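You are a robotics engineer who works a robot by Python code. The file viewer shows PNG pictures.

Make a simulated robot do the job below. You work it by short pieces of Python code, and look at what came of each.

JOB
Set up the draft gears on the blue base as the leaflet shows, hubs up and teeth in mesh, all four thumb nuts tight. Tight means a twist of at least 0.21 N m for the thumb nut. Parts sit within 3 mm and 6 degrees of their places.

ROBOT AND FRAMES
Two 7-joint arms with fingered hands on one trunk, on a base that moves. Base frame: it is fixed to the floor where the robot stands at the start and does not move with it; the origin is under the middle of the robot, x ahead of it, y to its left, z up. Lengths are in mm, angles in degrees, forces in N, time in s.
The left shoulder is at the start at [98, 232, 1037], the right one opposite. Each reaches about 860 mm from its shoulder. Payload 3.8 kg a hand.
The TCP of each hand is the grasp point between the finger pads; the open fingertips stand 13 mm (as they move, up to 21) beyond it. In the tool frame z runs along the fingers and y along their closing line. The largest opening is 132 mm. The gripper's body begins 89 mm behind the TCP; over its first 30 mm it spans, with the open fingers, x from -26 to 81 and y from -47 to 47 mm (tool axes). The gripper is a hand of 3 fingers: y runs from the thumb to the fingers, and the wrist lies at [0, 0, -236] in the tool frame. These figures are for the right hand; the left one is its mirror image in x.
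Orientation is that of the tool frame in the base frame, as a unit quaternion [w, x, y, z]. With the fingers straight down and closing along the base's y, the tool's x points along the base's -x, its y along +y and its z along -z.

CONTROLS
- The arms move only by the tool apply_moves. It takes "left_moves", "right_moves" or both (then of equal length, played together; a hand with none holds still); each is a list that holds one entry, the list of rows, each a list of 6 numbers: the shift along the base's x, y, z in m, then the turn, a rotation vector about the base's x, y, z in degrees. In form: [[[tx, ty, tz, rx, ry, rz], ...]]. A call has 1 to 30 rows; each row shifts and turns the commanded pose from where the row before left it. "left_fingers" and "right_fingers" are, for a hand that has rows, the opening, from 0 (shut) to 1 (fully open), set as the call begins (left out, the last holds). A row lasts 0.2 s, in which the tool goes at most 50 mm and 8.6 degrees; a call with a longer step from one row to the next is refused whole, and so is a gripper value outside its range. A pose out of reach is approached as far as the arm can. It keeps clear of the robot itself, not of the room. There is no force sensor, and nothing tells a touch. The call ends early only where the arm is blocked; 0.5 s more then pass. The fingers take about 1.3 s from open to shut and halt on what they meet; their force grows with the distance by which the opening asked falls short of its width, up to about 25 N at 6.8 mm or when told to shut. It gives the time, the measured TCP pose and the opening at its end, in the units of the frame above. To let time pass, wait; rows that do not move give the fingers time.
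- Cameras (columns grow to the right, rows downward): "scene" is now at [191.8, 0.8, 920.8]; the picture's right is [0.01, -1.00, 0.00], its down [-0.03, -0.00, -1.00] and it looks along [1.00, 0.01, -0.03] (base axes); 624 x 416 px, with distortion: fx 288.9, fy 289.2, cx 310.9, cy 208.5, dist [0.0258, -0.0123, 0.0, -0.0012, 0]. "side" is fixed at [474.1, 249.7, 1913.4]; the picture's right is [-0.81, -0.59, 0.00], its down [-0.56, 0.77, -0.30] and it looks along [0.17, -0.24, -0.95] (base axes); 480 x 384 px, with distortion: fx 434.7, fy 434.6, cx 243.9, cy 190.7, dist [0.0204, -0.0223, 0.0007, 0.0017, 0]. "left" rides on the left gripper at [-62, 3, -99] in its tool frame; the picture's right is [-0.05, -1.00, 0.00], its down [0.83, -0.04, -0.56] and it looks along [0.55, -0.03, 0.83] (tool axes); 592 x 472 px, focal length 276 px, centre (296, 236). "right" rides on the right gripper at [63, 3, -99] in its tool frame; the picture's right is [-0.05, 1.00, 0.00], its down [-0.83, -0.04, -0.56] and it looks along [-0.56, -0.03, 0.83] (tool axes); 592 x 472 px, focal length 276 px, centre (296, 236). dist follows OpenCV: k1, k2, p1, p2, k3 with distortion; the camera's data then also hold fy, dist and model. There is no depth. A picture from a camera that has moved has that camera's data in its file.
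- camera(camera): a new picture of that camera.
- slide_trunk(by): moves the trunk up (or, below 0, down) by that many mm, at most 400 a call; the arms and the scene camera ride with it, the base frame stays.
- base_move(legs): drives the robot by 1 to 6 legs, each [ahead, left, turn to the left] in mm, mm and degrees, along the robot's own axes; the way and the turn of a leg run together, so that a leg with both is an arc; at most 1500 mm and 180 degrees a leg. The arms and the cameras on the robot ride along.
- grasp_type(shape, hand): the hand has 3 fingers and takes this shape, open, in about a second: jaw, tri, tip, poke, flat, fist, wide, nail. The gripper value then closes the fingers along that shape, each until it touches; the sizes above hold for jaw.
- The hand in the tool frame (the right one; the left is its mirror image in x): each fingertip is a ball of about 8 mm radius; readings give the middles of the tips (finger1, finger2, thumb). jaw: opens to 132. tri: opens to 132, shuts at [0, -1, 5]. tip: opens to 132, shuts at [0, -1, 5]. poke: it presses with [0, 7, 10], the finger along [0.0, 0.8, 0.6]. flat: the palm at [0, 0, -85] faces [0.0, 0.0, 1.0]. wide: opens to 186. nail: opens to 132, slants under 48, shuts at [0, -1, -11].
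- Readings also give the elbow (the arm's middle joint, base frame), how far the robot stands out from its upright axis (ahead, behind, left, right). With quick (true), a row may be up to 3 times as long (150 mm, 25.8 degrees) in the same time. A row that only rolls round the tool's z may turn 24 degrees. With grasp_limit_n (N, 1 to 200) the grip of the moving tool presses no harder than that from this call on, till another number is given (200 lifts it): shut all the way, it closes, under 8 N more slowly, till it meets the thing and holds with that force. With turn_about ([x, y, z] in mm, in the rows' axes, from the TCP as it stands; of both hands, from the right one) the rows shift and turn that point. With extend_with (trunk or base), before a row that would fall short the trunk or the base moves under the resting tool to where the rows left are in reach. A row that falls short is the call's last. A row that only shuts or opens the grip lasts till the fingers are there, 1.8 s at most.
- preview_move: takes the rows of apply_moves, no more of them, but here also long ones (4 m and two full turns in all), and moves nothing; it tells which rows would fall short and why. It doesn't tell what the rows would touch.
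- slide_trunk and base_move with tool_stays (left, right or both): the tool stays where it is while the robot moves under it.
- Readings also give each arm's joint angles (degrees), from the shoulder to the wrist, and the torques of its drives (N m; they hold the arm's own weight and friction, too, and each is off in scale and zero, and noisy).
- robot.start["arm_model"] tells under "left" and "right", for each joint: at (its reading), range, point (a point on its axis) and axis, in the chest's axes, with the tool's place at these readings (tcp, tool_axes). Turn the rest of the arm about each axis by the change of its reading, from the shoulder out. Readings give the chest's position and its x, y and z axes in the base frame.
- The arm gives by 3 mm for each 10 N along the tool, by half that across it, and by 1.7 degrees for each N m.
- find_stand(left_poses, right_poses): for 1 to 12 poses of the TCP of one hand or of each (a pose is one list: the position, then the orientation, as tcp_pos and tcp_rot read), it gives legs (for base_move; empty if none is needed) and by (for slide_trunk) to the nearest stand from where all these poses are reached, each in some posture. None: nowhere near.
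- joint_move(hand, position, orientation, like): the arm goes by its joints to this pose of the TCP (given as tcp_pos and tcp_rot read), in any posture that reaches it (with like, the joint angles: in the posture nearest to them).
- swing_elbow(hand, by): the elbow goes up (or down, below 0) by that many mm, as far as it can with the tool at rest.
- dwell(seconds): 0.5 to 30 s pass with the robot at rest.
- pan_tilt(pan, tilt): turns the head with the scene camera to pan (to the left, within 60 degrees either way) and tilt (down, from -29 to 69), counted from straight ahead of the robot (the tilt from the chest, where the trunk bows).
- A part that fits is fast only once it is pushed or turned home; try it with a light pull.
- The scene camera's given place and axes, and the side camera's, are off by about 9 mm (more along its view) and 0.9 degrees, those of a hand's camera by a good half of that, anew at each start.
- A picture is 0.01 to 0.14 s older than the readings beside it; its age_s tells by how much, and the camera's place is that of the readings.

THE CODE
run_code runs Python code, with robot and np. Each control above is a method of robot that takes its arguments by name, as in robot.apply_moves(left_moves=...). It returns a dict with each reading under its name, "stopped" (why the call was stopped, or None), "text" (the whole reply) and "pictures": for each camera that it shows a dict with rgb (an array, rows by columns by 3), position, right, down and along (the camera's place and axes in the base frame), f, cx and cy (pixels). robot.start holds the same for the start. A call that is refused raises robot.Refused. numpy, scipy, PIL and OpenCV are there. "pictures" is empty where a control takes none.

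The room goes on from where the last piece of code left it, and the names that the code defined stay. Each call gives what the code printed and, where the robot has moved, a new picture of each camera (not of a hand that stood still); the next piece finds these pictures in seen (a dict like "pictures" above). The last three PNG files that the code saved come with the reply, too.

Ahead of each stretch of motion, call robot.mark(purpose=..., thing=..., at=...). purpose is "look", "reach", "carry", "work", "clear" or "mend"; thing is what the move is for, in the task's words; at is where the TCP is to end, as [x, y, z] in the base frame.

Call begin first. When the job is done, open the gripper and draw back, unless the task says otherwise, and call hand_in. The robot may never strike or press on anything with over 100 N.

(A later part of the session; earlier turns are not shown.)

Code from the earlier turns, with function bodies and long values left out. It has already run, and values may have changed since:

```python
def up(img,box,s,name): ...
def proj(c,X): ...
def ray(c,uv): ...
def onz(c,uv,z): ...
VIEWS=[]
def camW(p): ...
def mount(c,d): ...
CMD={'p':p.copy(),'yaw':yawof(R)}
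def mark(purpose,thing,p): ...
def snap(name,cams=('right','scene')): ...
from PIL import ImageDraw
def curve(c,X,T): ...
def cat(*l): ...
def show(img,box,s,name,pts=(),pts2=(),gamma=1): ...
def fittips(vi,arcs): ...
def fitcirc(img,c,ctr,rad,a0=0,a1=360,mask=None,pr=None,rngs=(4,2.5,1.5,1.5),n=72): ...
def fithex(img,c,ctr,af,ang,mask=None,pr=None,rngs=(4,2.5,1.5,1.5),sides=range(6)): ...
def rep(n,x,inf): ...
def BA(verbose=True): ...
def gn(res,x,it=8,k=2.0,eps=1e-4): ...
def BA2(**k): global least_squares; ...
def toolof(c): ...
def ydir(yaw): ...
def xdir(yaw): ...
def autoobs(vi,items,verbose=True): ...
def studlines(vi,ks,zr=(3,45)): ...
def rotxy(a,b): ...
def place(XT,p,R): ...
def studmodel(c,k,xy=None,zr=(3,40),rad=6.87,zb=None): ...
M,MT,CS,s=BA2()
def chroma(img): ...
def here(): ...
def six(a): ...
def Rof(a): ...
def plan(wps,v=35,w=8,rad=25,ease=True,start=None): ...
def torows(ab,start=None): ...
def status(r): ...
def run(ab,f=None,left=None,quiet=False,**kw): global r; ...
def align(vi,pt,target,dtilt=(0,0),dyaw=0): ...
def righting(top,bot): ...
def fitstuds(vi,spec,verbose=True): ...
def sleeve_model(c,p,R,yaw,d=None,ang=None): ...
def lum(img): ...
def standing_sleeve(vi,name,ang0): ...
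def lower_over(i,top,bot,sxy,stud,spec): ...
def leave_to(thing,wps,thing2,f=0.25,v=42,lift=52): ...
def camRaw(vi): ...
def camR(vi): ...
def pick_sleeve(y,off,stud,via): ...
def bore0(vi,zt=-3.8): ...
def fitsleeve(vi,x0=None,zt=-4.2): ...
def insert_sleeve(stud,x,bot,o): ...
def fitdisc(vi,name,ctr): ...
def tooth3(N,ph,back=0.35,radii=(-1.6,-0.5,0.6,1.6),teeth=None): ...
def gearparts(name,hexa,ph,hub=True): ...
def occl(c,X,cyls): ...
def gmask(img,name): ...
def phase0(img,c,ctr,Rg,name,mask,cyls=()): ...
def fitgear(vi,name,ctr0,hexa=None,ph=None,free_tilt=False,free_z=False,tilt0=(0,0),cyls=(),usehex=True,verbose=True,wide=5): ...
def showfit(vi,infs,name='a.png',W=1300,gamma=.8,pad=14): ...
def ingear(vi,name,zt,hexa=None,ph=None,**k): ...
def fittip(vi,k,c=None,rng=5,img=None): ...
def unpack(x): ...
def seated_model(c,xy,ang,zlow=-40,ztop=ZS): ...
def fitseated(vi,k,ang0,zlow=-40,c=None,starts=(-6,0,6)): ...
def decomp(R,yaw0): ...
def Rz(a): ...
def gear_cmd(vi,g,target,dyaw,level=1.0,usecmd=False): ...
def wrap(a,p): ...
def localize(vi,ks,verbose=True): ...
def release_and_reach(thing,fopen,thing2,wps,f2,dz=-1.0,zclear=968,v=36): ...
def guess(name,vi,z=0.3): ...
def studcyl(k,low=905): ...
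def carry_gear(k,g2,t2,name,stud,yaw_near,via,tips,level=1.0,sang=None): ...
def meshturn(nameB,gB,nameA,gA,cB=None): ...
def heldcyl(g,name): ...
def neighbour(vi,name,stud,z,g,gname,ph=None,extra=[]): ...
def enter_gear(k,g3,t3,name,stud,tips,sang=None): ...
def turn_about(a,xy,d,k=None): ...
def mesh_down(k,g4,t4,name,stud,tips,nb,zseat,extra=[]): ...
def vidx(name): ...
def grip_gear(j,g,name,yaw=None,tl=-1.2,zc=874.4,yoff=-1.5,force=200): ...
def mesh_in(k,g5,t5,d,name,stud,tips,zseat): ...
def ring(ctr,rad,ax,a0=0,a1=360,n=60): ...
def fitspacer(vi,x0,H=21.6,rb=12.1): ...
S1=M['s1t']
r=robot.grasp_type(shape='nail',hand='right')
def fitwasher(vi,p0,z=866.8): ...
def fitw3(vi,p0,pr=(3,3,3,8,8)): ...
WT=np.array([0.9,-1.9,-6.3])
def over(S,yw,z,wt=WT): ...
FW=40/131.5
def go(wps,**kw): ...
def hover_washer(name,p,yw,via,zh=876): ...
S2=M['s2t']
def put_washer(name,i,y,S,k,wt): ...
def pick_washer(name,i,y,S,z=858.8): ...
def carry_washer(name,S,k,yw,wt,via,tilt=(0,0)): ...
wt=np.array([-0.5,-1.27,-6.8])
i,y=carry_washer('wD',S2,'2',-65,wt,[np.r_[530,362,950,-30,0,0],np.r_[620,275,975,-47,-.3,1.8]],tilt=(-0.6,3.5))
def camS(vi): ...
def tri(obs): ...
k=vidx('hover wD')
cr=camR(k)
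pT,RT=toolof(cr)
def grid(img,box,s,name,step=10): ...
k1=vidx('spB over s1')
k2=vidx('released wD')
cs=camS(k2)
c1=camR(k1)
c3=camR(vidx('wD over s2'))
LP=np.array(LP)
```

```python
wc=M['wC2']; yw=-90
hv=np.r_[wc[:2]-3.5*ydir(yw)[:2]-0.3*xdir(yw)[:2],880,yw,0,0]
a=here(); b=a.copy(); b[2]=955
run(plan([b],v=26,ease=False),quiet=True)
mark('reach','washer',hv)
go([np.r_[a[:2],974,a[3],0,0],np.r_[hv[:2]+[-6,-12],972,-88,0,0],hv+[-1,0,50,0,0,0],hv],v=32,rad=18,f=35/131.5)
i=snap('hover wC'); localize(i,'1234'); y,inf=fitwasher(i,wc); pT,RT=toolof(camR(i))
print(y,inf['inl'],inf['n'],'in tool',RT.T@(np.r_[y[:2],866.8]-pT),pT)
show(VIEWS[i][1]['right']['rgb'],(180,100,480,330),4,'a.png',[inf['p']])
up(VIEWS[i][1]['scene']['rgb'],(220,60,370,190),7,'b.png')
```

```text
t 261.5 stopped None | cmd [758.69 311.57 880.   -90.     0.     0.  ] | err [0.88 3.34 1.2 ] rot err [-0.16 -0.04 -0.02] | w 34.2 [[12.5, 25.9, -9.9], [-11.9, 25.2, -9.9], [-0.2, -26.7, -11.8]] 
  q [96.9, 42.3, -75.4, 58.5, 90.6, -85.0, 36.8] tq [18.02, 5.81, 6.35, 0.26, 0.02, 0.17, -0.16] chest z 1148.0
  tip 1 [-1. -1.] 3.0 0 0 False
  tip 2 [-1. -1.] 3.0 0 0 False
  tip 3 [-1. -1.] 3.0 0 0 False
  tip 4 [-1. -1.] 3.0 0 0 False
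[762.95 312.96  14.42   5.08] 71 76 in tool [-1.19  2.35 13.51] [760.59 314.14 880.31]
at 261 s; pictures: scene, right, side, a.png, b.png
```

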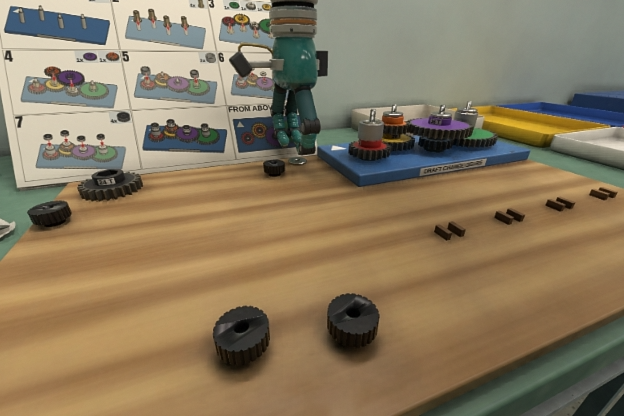

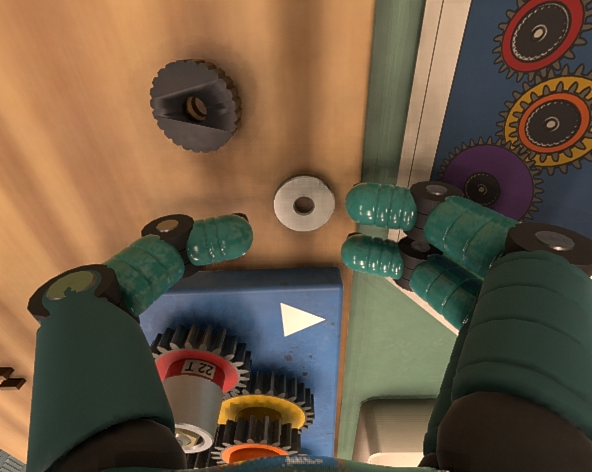

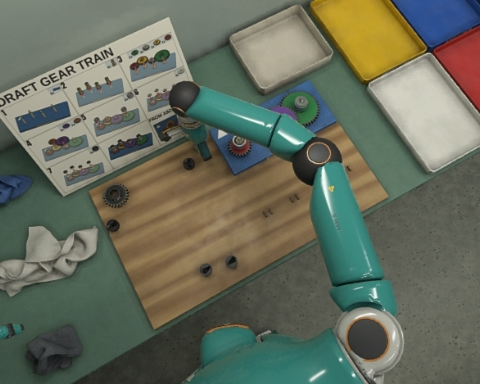

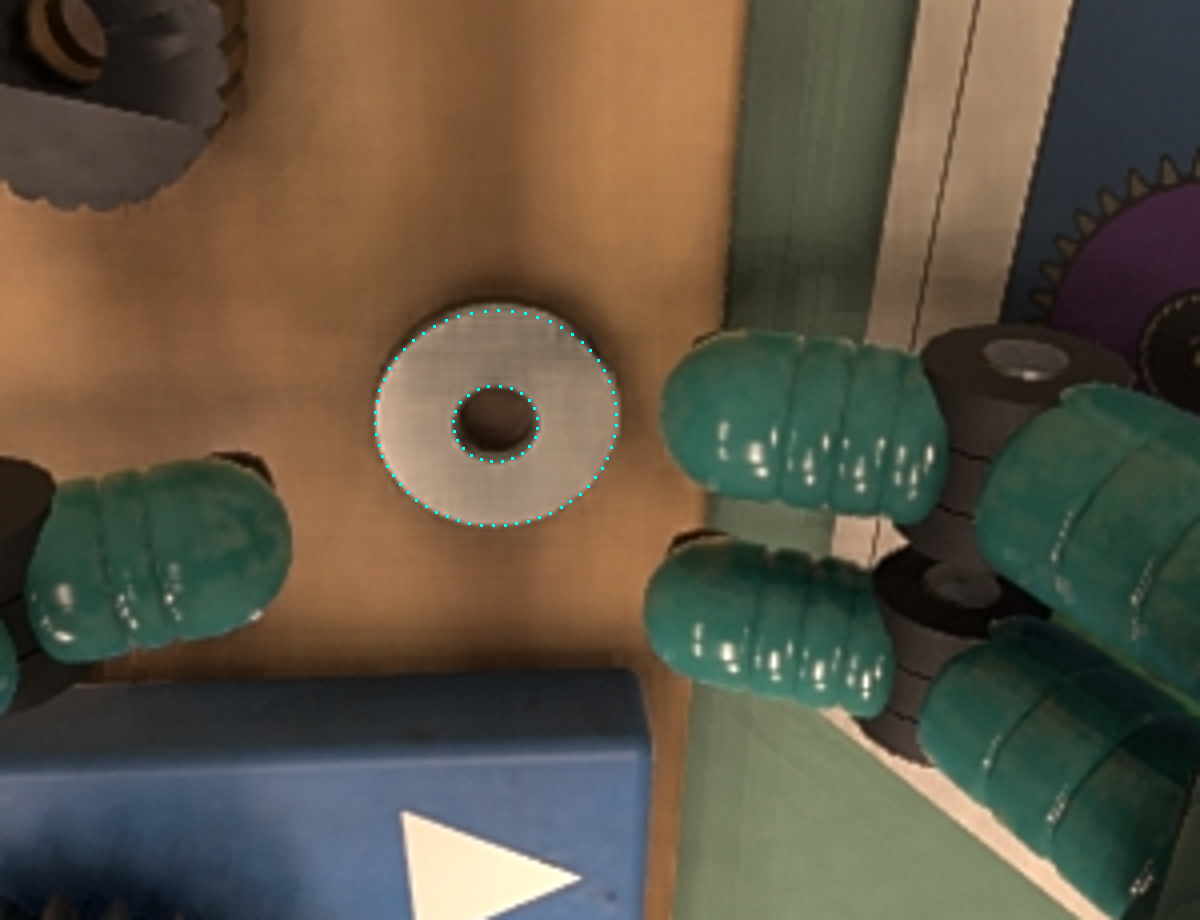

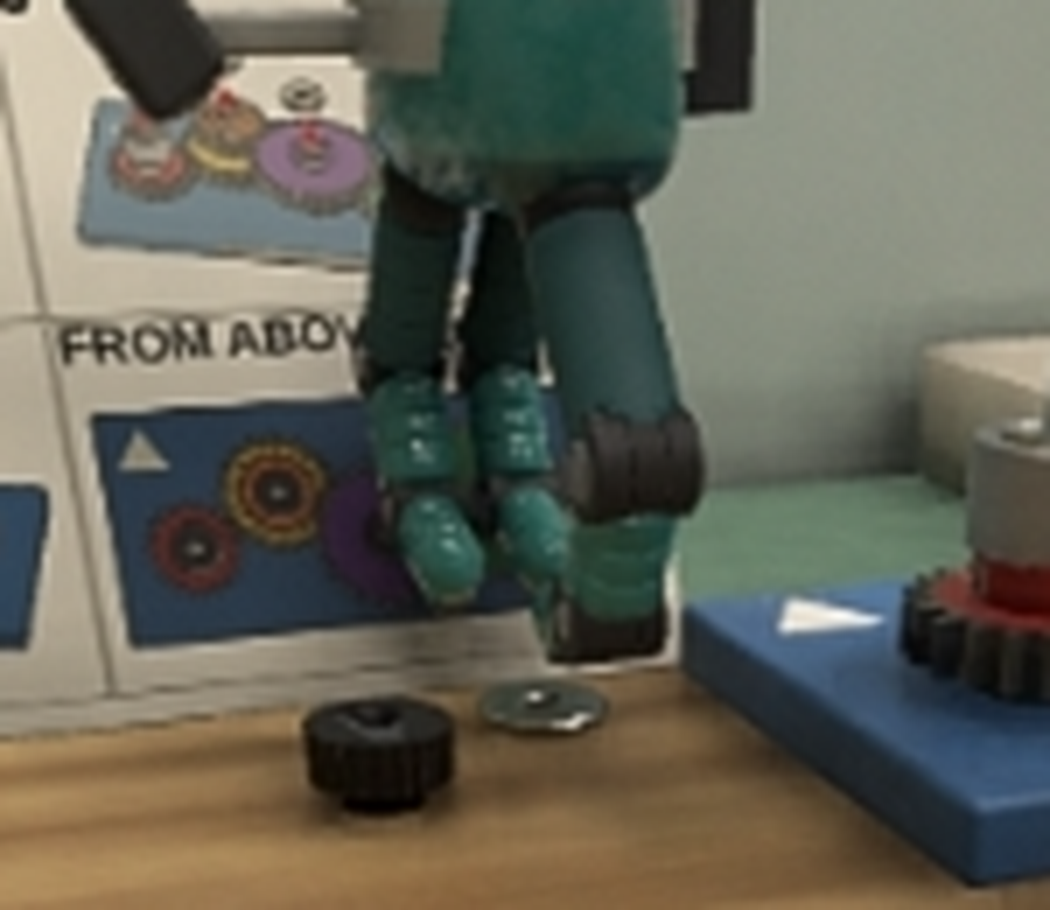

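```python
c=camR(i); print('edge',[RT.T@(p-pT) for p in onz(c,np.array([[180+745/4,100+50/4],[180+725/4,100+300/4],[180+685/4,100+750/4]]),863)])
def pick_washer(name,i,y,S,z=858.8,yo=-0.5):
    pT=toolof(camR(i))[0]; yw=CMD['yaw']
    g=np.r_[here()[:2]+(y[:2]-pT[:2])-yo*ydir(yw)[:2]-0.3*xdir(yw)[:2],z,yw,0,0]
    mark('reach','washer',g)
    run([g+[0,0,z,0,0,0] for z in (12,5.5,1.8,0)])
    j=snap('down '+name); y2,inf=fitwasher(j,y); pT,RT=toolof(camR(j)); print('down',y2,RT.T@(np.r_[y2[:2],866.8]-pT))
    show(VIEWS[j][1]['right']['rgb'],(180,130,520,330),3.5,'b.png',[inf['p']])
    run([here()]*3,f=0,grasp_limit_n=5)
    snap('grip '+name)
    assert 15<r['right_width']<23
    mark('carry','washer',np.r_[S[:2],930])
    a=here(); run([a+[0,0,z,0,0,0] for z in (2,7,15,23,31)])
    i=snap('lift '+name)
    pT,RT=toolof(camR(i)); y,inf=fitw3(i,pT+RT@WT,pr=(3,3,.1,8,8)); wt=RT.T@(y[:3]-pT); print(y,inf['inl'],inf['n'],wt)
    show(VIEWS[i][1]['right']['rgb'],(220,160,390,300),7,'a.png',[inf['p']])
    return i,wt,inf
i,wt,inf=pick_washer('wC',i,y,S1,z=858.8,yo=2.7)
```

```text
edge [array([38.5 , 29.06, 17.32]), array([11.77, 29.26, 17.32]), array([-59.92,  29.19,  17.32])]
t 262.5 stopped None | cmd [758.35 310.09 858.8  -90.     0.     0.  ] | err [ 1.52 -0.01  1.5 ] rot err [-0.16 -0.04 -0.02] | w 34.2 [[12.5, 25.9, -9.9], [-11.9, 25.2, -9.9], [-0.2, -26.7, -11.8]] 
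  q [95.0, 41.9, -75.6, 58.1, 89.7, -83.2, 36.3] tq [18.14, 5.61, 6.2, 0.13, 0.1, 0.13, -0.17] chest z 1148.0
down [762.43 313.92  14.41   5.1 ] [ 2.57  2.7  -7.33]
t 264.1 stopped None | cmd [758.35 310.09 858.8  -90.     0.     0.  ] | err [1.48 0.31 1.7 ] rot err [-0.16 -0.04 -0.02] | w 20.0 [[12.3, 17.1, -10.2], [-12.3, 17.6, -10.7], [0.1, -21.1, -11.8]] 
  q [95.0, 41.9, -75.5, 58.1, 89.7, -83.2, 36.3] tq [18.16, 6.07, 6.19, 0.4, 0.12, 0.02, -0.14] chest z 1148.0
t 265.7 stopped None | cmd [758.35 310.09 889.8  -90.     0.     0.  ] | err [1.18 0.71 0.1 ] rot err [-0.16 -0.04 -0.02] | w 19.7 [[12.3, 17.1, -10.2], [-12.3, 17.6, -10.7], [0.1, -21.1, -11.8]] 
  q [97.1, 43.3, -74.2, 59.4, 90.4, -86.2, 36.8] tq [18.15, 6.01, 6.31, 0.36, 0.09, 0.11, -0.14] chest z 1148.0
[758.27 311.76 897.03  -0.34  -0.72   5.14] 66 72 [ 1.58 -1.06 -6.31]
at 266 s; pictures: scene, right, side, b.png, a.png
```

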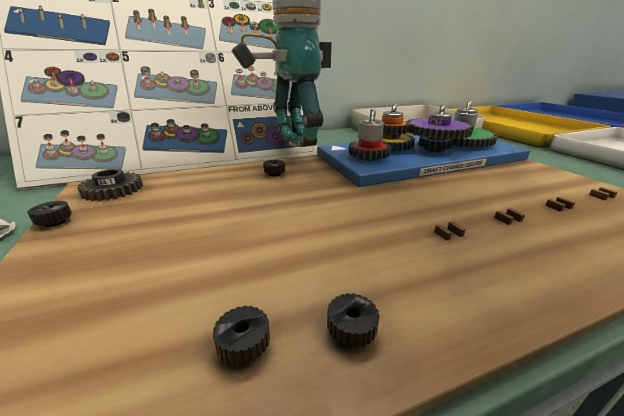

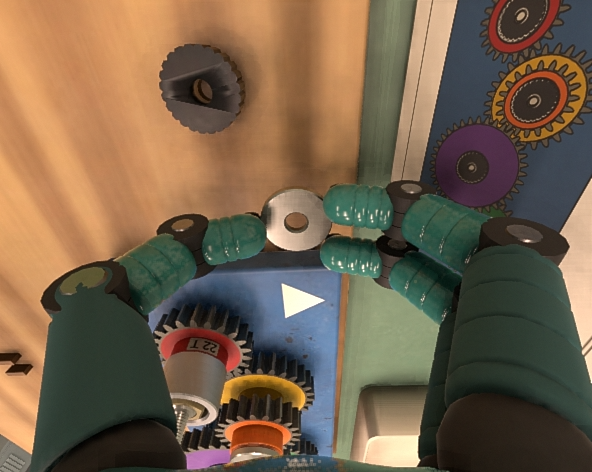

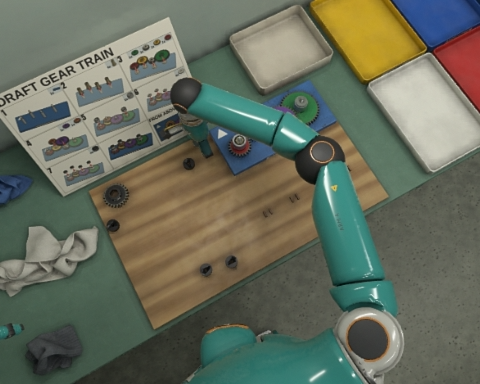

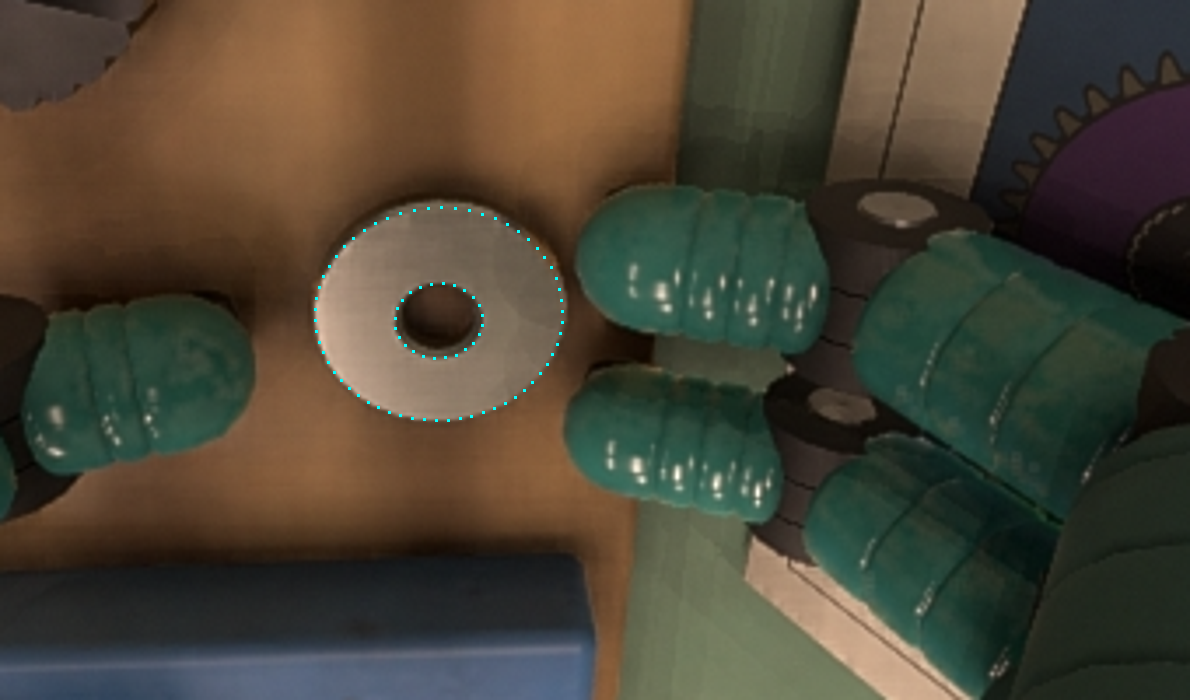

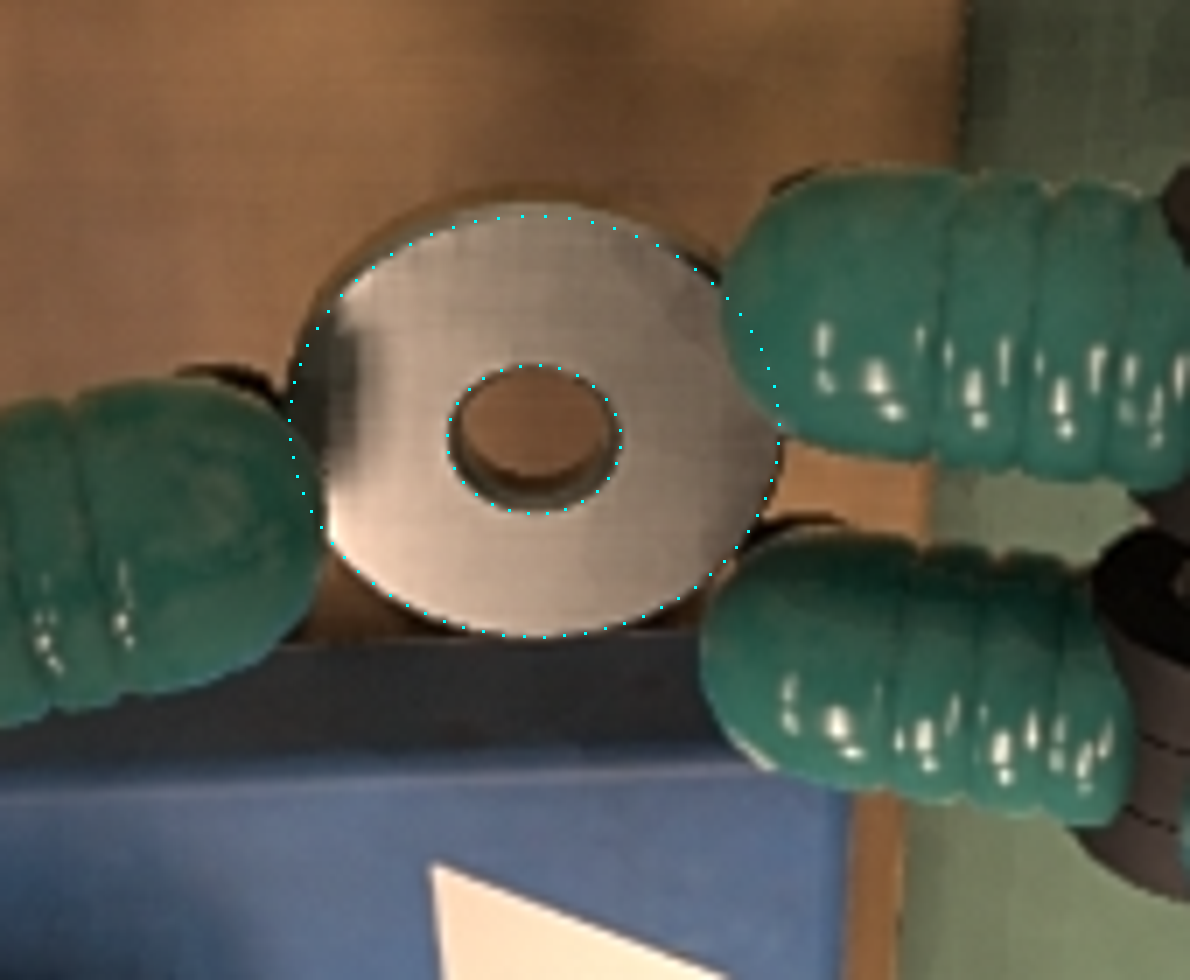

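```python
i,y=carry_washer('wC',S1,'1',-70,wt,[np.r_[750,302,968,-87,0,0]])
```

```text
t 267.6 stopped None | cmd [699. 223. 950. -70.   0.   0.] | err [0.53 0.15 0.7 ] rot err [-0.11  0.04 -0.05] | w 19.8 [[12.3, 17.1, -10.2], [-12.0, 15.5, -10.5], [0.1, -21.1, -11.8]] 
  q [97.1, 64.5, -72.0, 82.4, 95.1, -90.2, 19.8] tq [15.28, 5.54, 7.26, -0.18, 0.08, 0.1, -0.13] chest z 1147.0
  tip 2 [-0.66  1.62] 2.92 40 40 True
  tip 3 [-0.55  1.71] 3.0 40 40 True
  tip 4 [-0.54  1.52] 2.98 40 40 True
  camera shift [ 0.53 -1.34  0.23  0.01 -0.01 -0.01] true-cmd [ 0.32 -1.57  0.65]
[697.8  222.56 956.97  -0.27  -0.13   5.12] 67 76 [ 1.56 -1.06 -6.32] [697.8  224.38 948.41]
at 268 s; pictures: scene, right, side, a.png
```

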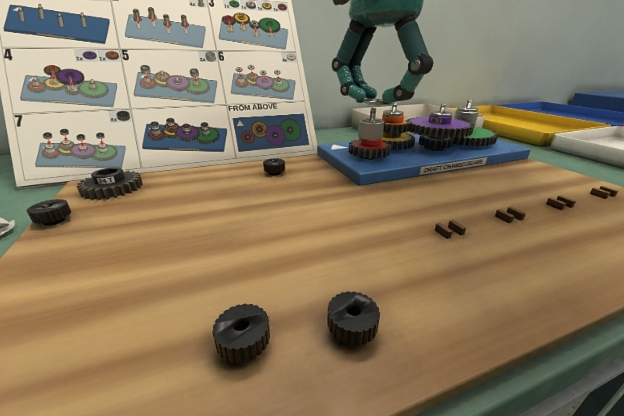

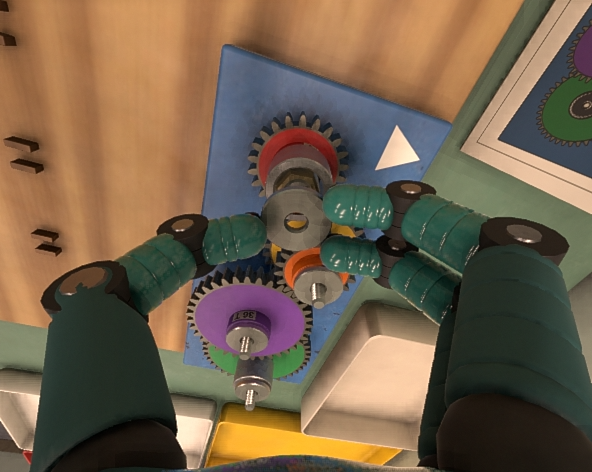

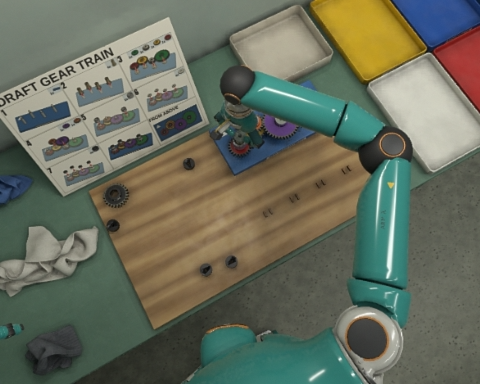

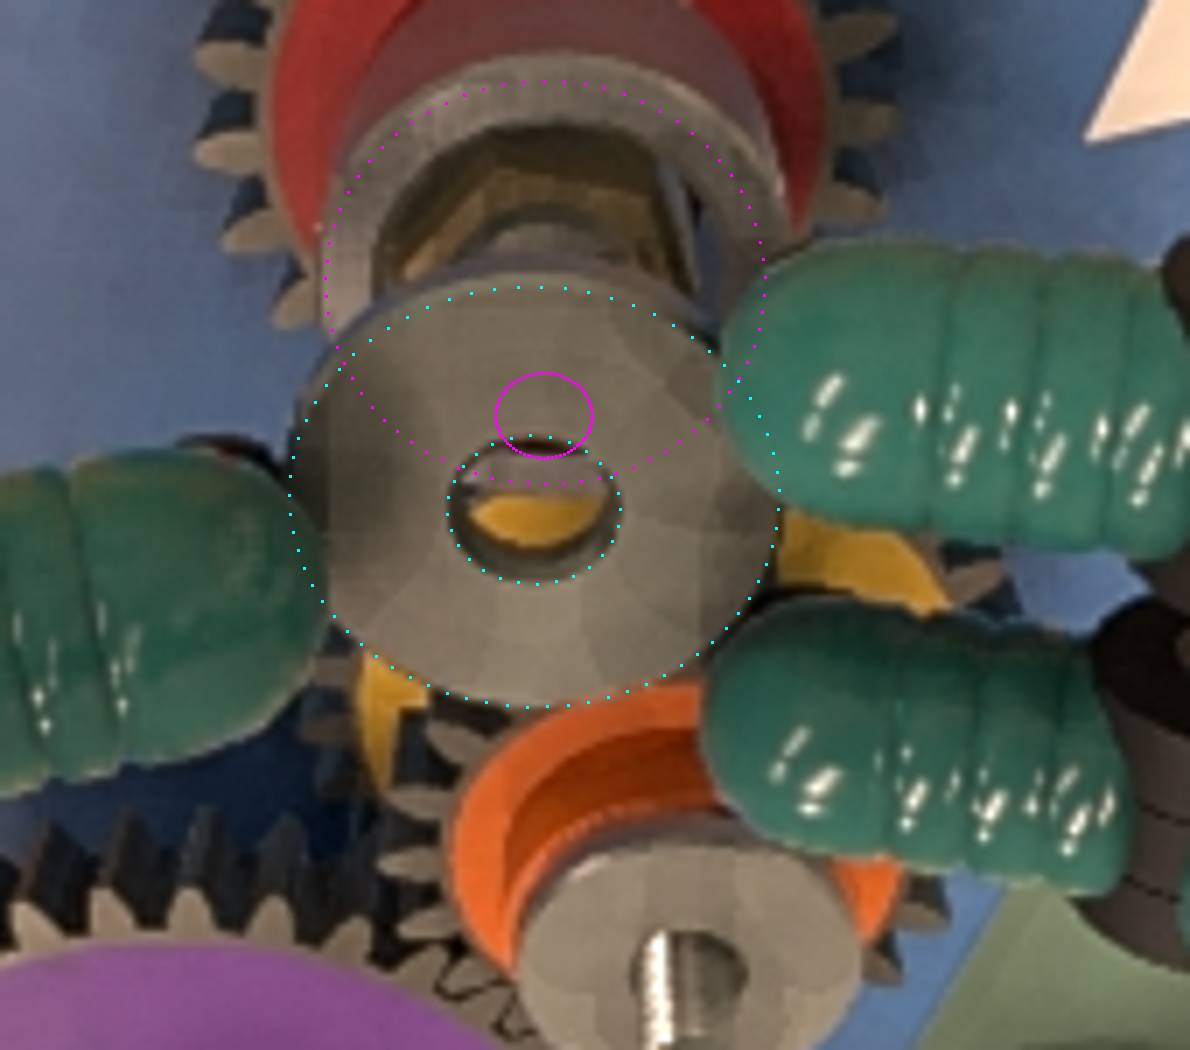

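```python
y[1]+=0.3
put_washer('wC',i,y,S1,'1',wt)
```

```text
t 268.8 stopped None | cmd [699.01 224.52 939.83 -70.     0.     0.  ] | err [0.67 0.91 0.27] rot err [-0.17  0.19 -0.05] | w 19.2 [[12.3, 17.1, -10.2], [-12.0, 15.5, -10.5], [0.1, -21.1, -11.8]] 
  q [96.2, 63.9, -72.2, 82.4, 94.6, -89.3, 20.2] tq [15.43, 6.34, 7.52, 0.41, 0.16, 0.26, -0.14] chest z 1146.9
  tip 1 [-0.18  0.26] 2.98 40 40 True
  tip 2 [-0.01  0.27] 2.99 39 40 True
  tip 3 [0.19 0.44] 2.93 39 40 True
  tip 4 [0.45 0.12] 2.99 35 38 True
  camera shift [ 0.28 -0.19  0.08  0.01  0.01 -0.14] true-cmd [ 0.4  -0.42  0.54]
[698.06 224.4  946.73 -11.22  -6.53   4.92] 61 72 [ 0.74 -1.18 -6.36] [697.8  224.38 948.41]
Traceback (most recent call last):
  File "code122", line 2, in <module>
    put_washer('wC',i,y,S1,'1',wt)
    ~~~~~~~~~~^^^^^^^^^^^^^^^^^^^^
  File "code112", line 7, in put_washer
    assert inf['inl']>50 and np.linalg.norm(w2-wt)<1.0 and np.linalg.norm(y[:2]-S[:2])<1.1 and np.abs(y[3:5]).max()<7
           ^^^^^^^^^^^^^^^^^^^^^^^^^^^^^^^^^^^^^^^^^^^^^^^^^^^^^^^^^^^^^^^^^^^^^^^^^^^^^^^^^^^^^^^^^^^^^^^^^^^^^^^^^^
AssertionError
at 269 s; pictures: scene, right, side, c.png
```

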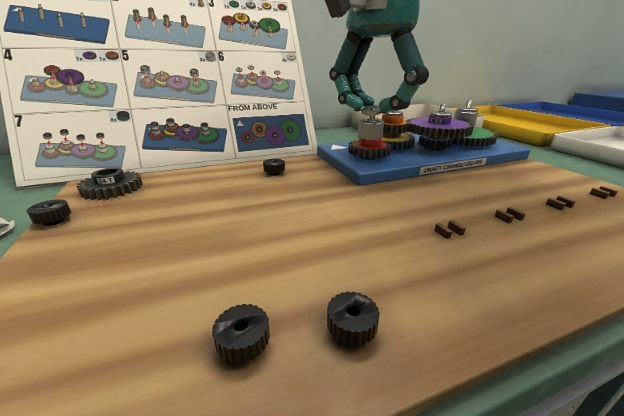

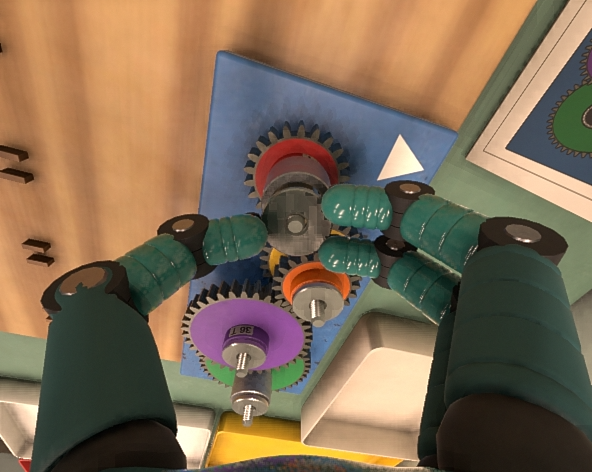

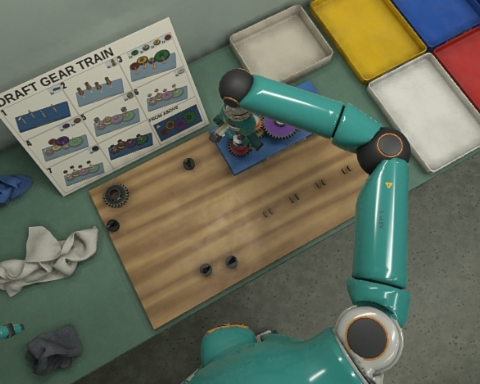

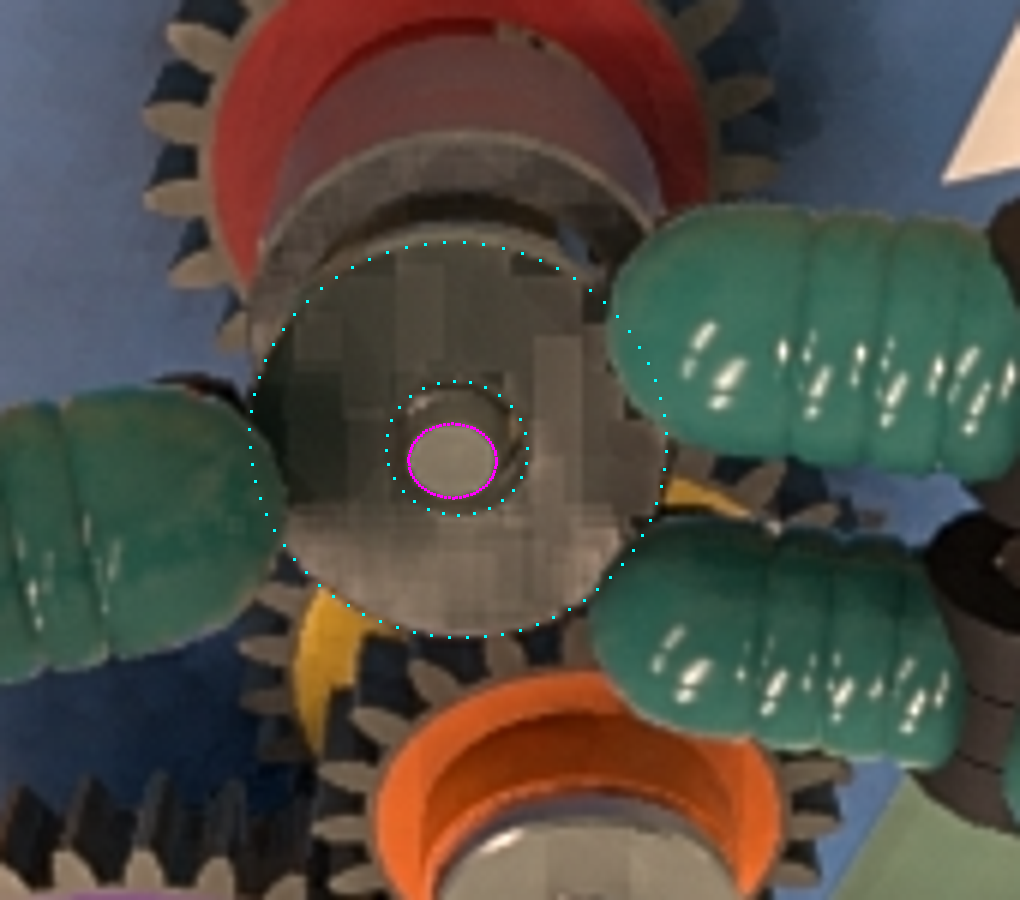

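```python
i=len(VIEWS)-1
up(VIEWS[i][1]['scene']['rgb'],(325,75,425,150),11,'a.png')
show(VIEWS[i][1]['right']['rgb'],(245,170,355,275),10,'b.png',gamma=.7)
up(VIEWS[i-1][1]['scene']['rgb'],(325,75,425,150),11,'c.png')
```

```text
at 269 s; pictures: a.png, b.png, c.png
```

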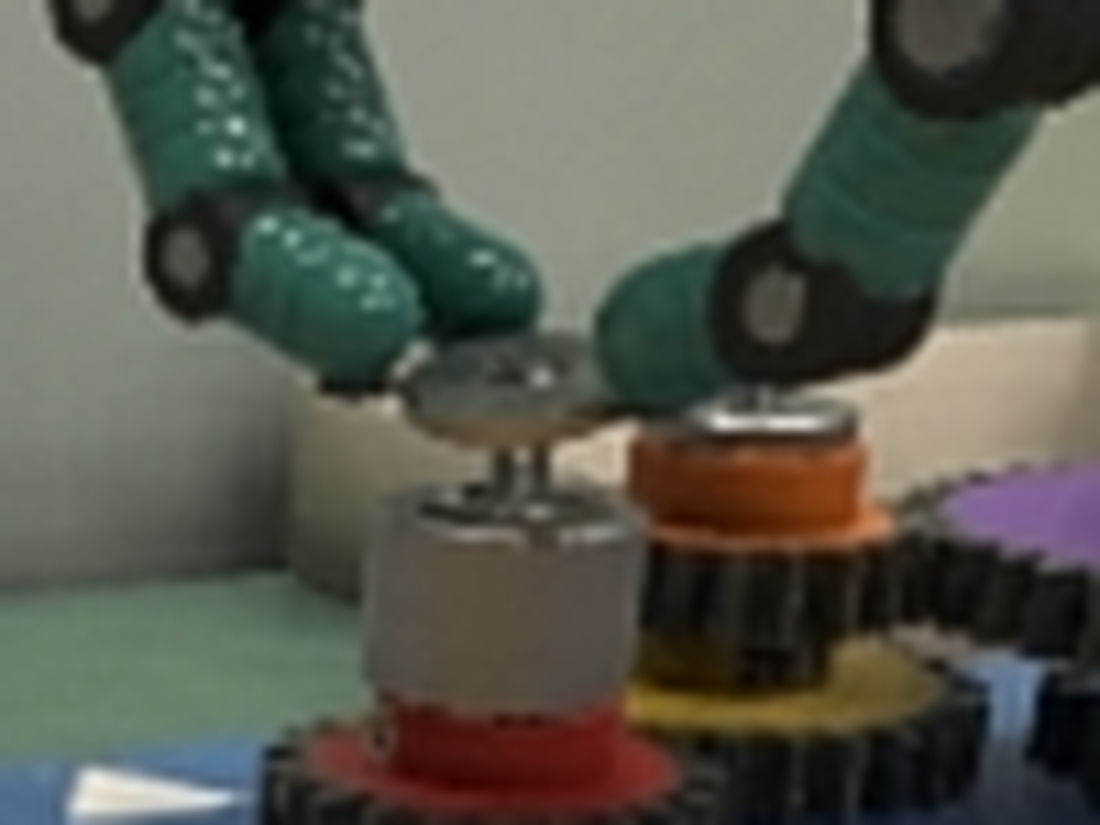

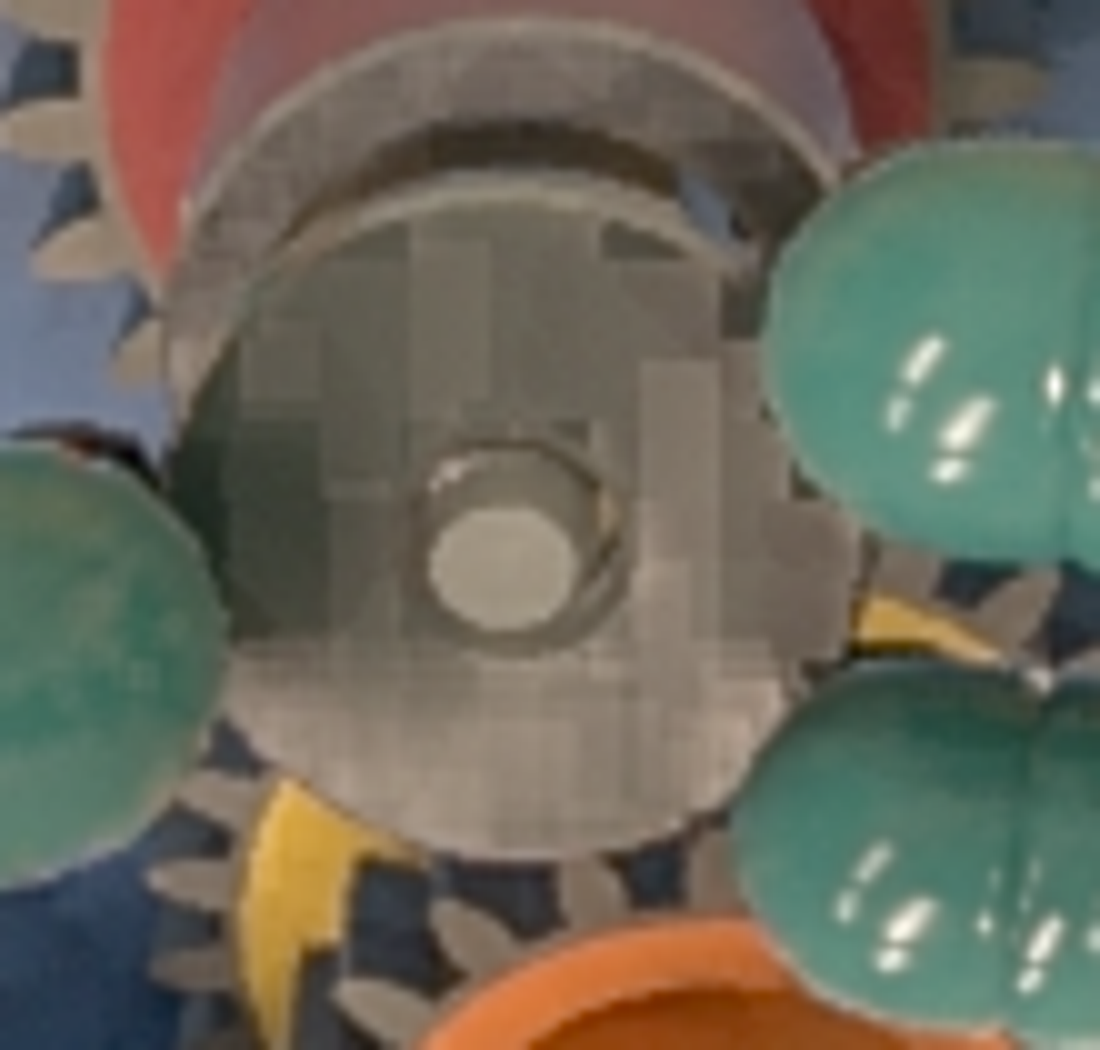

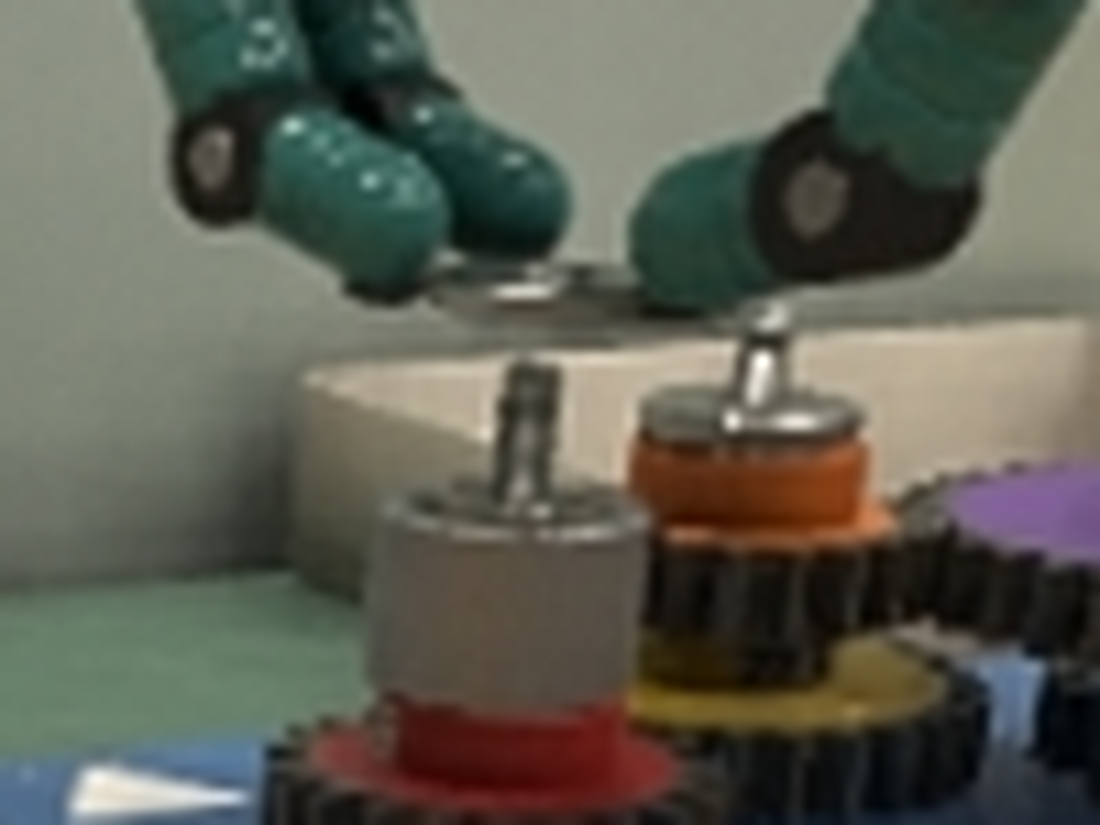

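```python
run(plan([here()+[-0.3,0,-9.3,0,0,0]],v=3))
j0=snap('wC down')
mark('clear','washer',[*CMD['p'][:2],965])
run([here()],f=FW,quiet=True)
j=snap('released wC'); localize(j,'1234',verbose=False); y,inf=fitwasher(j,S1,z=935.5); print('seated',y,inf['inl'],inf['n'])
show(VIEWS[j][1]['right']['rgb'],(220,150,390,300),6,'a.png',[inf['p']])
up(VIEWS[j][1]['scene']['rgb'],(340,70,510,170),7,'b.png')
```

```text
t 270.4 stopped None | cmd [698.71 224.52 930.53 -70.     0.     0.  ] | err [0.79 1.05 0.07] rot err [-0.17  0.19 -0.05] | w 18.5 [[12.0, 18.1, -10.0], [-12.0, 15.5, -10.5], [0.1, -21.1, -11.8]] 
  q [95.3, 63.6, -72.3, 82.3, 94.0, -88.5, 20.1] tq [15.48, 6.5, 7.39, -0.14, -0.24, 0.33, -0.14] chest z 1147.0
seated [698.04 223.87  14.46   5.13] 63 69
at 272 s; pictures: scene, right, side, a.png, b.png
```

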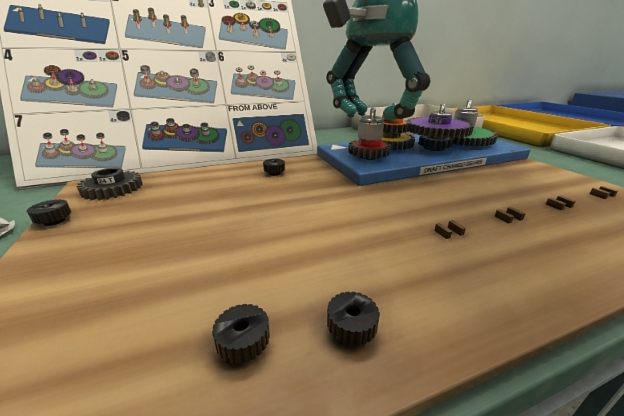

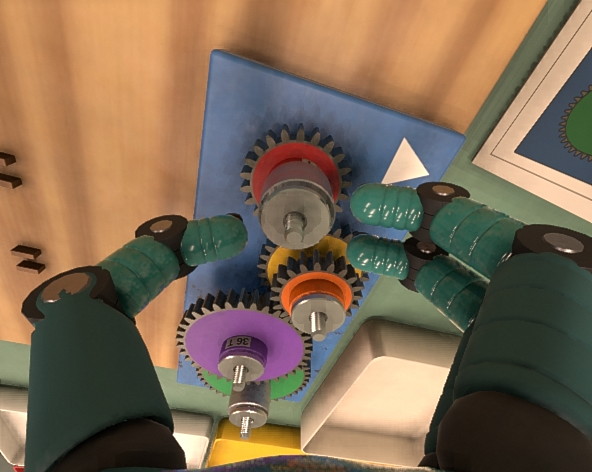

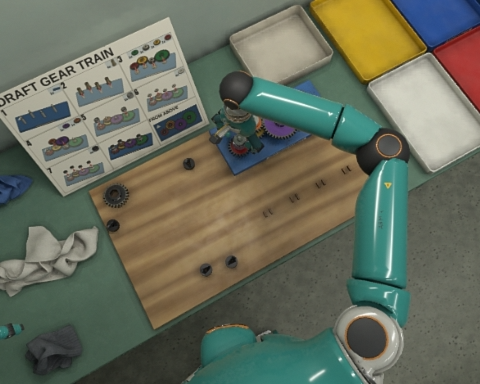

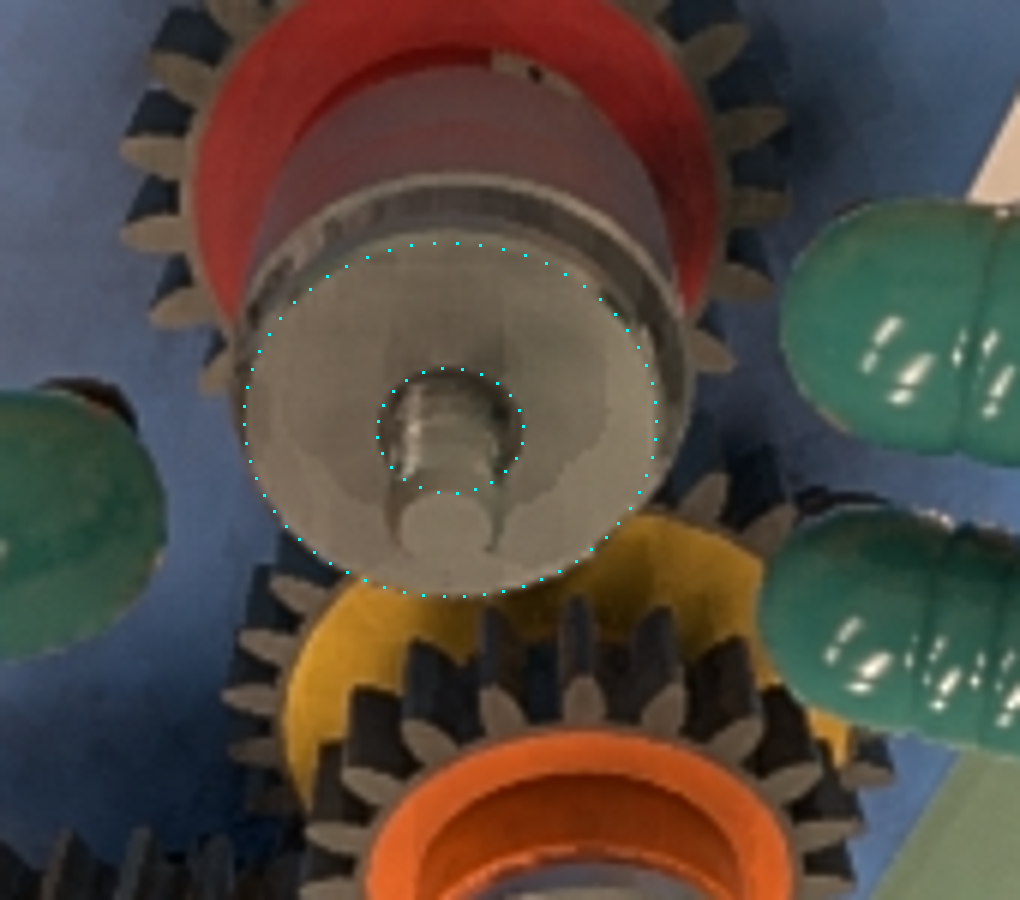

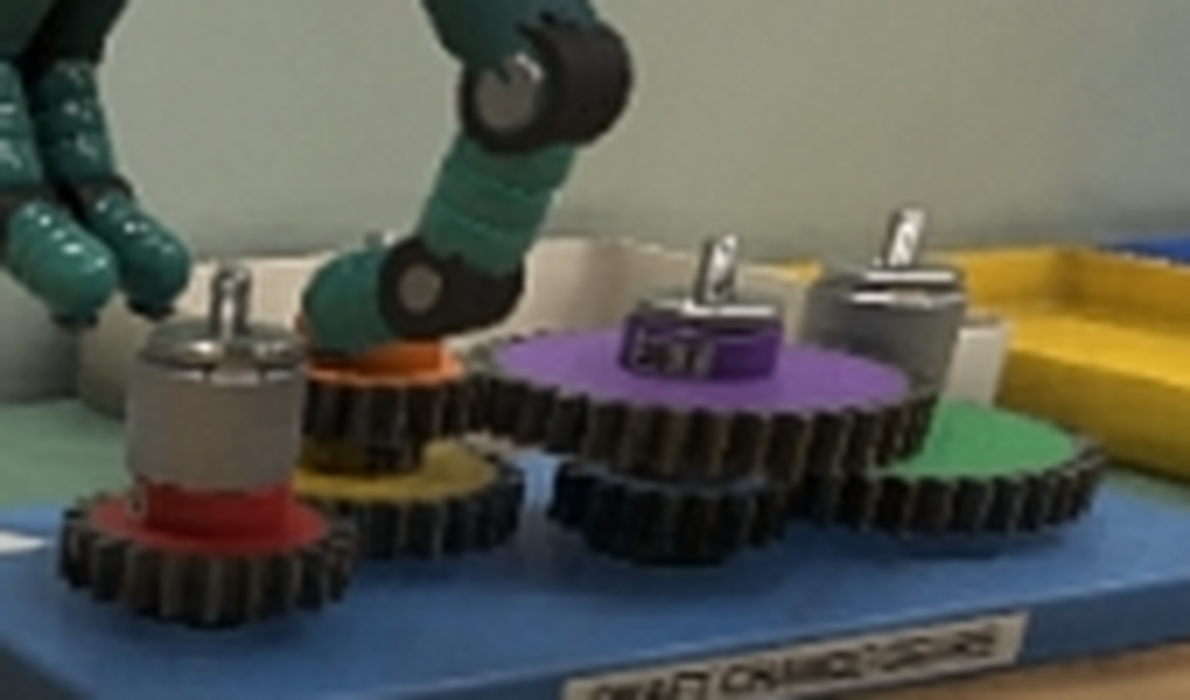

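```python
k=vidx('hover wD'); k2=vidx('lift wD'); k3=vidx('down wD')
show(VIEWS[k3][1]['right']['rgb'],(130,0,480,170),3.6,'a.png',gamma=.6)
k4=vidx('hover wC')
show(VIEWS[k4][1]['right']['rgb'],(140,50,255,165),9,'b.png',gamma=.6)
k5=vidx('released spB')
show(VIEWS[k5][1]['right']['rgb'],(195,345,245,400),16,'c.png',gamma=.9)
```

```text
at 272 s; pictures: a.png, b.png, c.png
```

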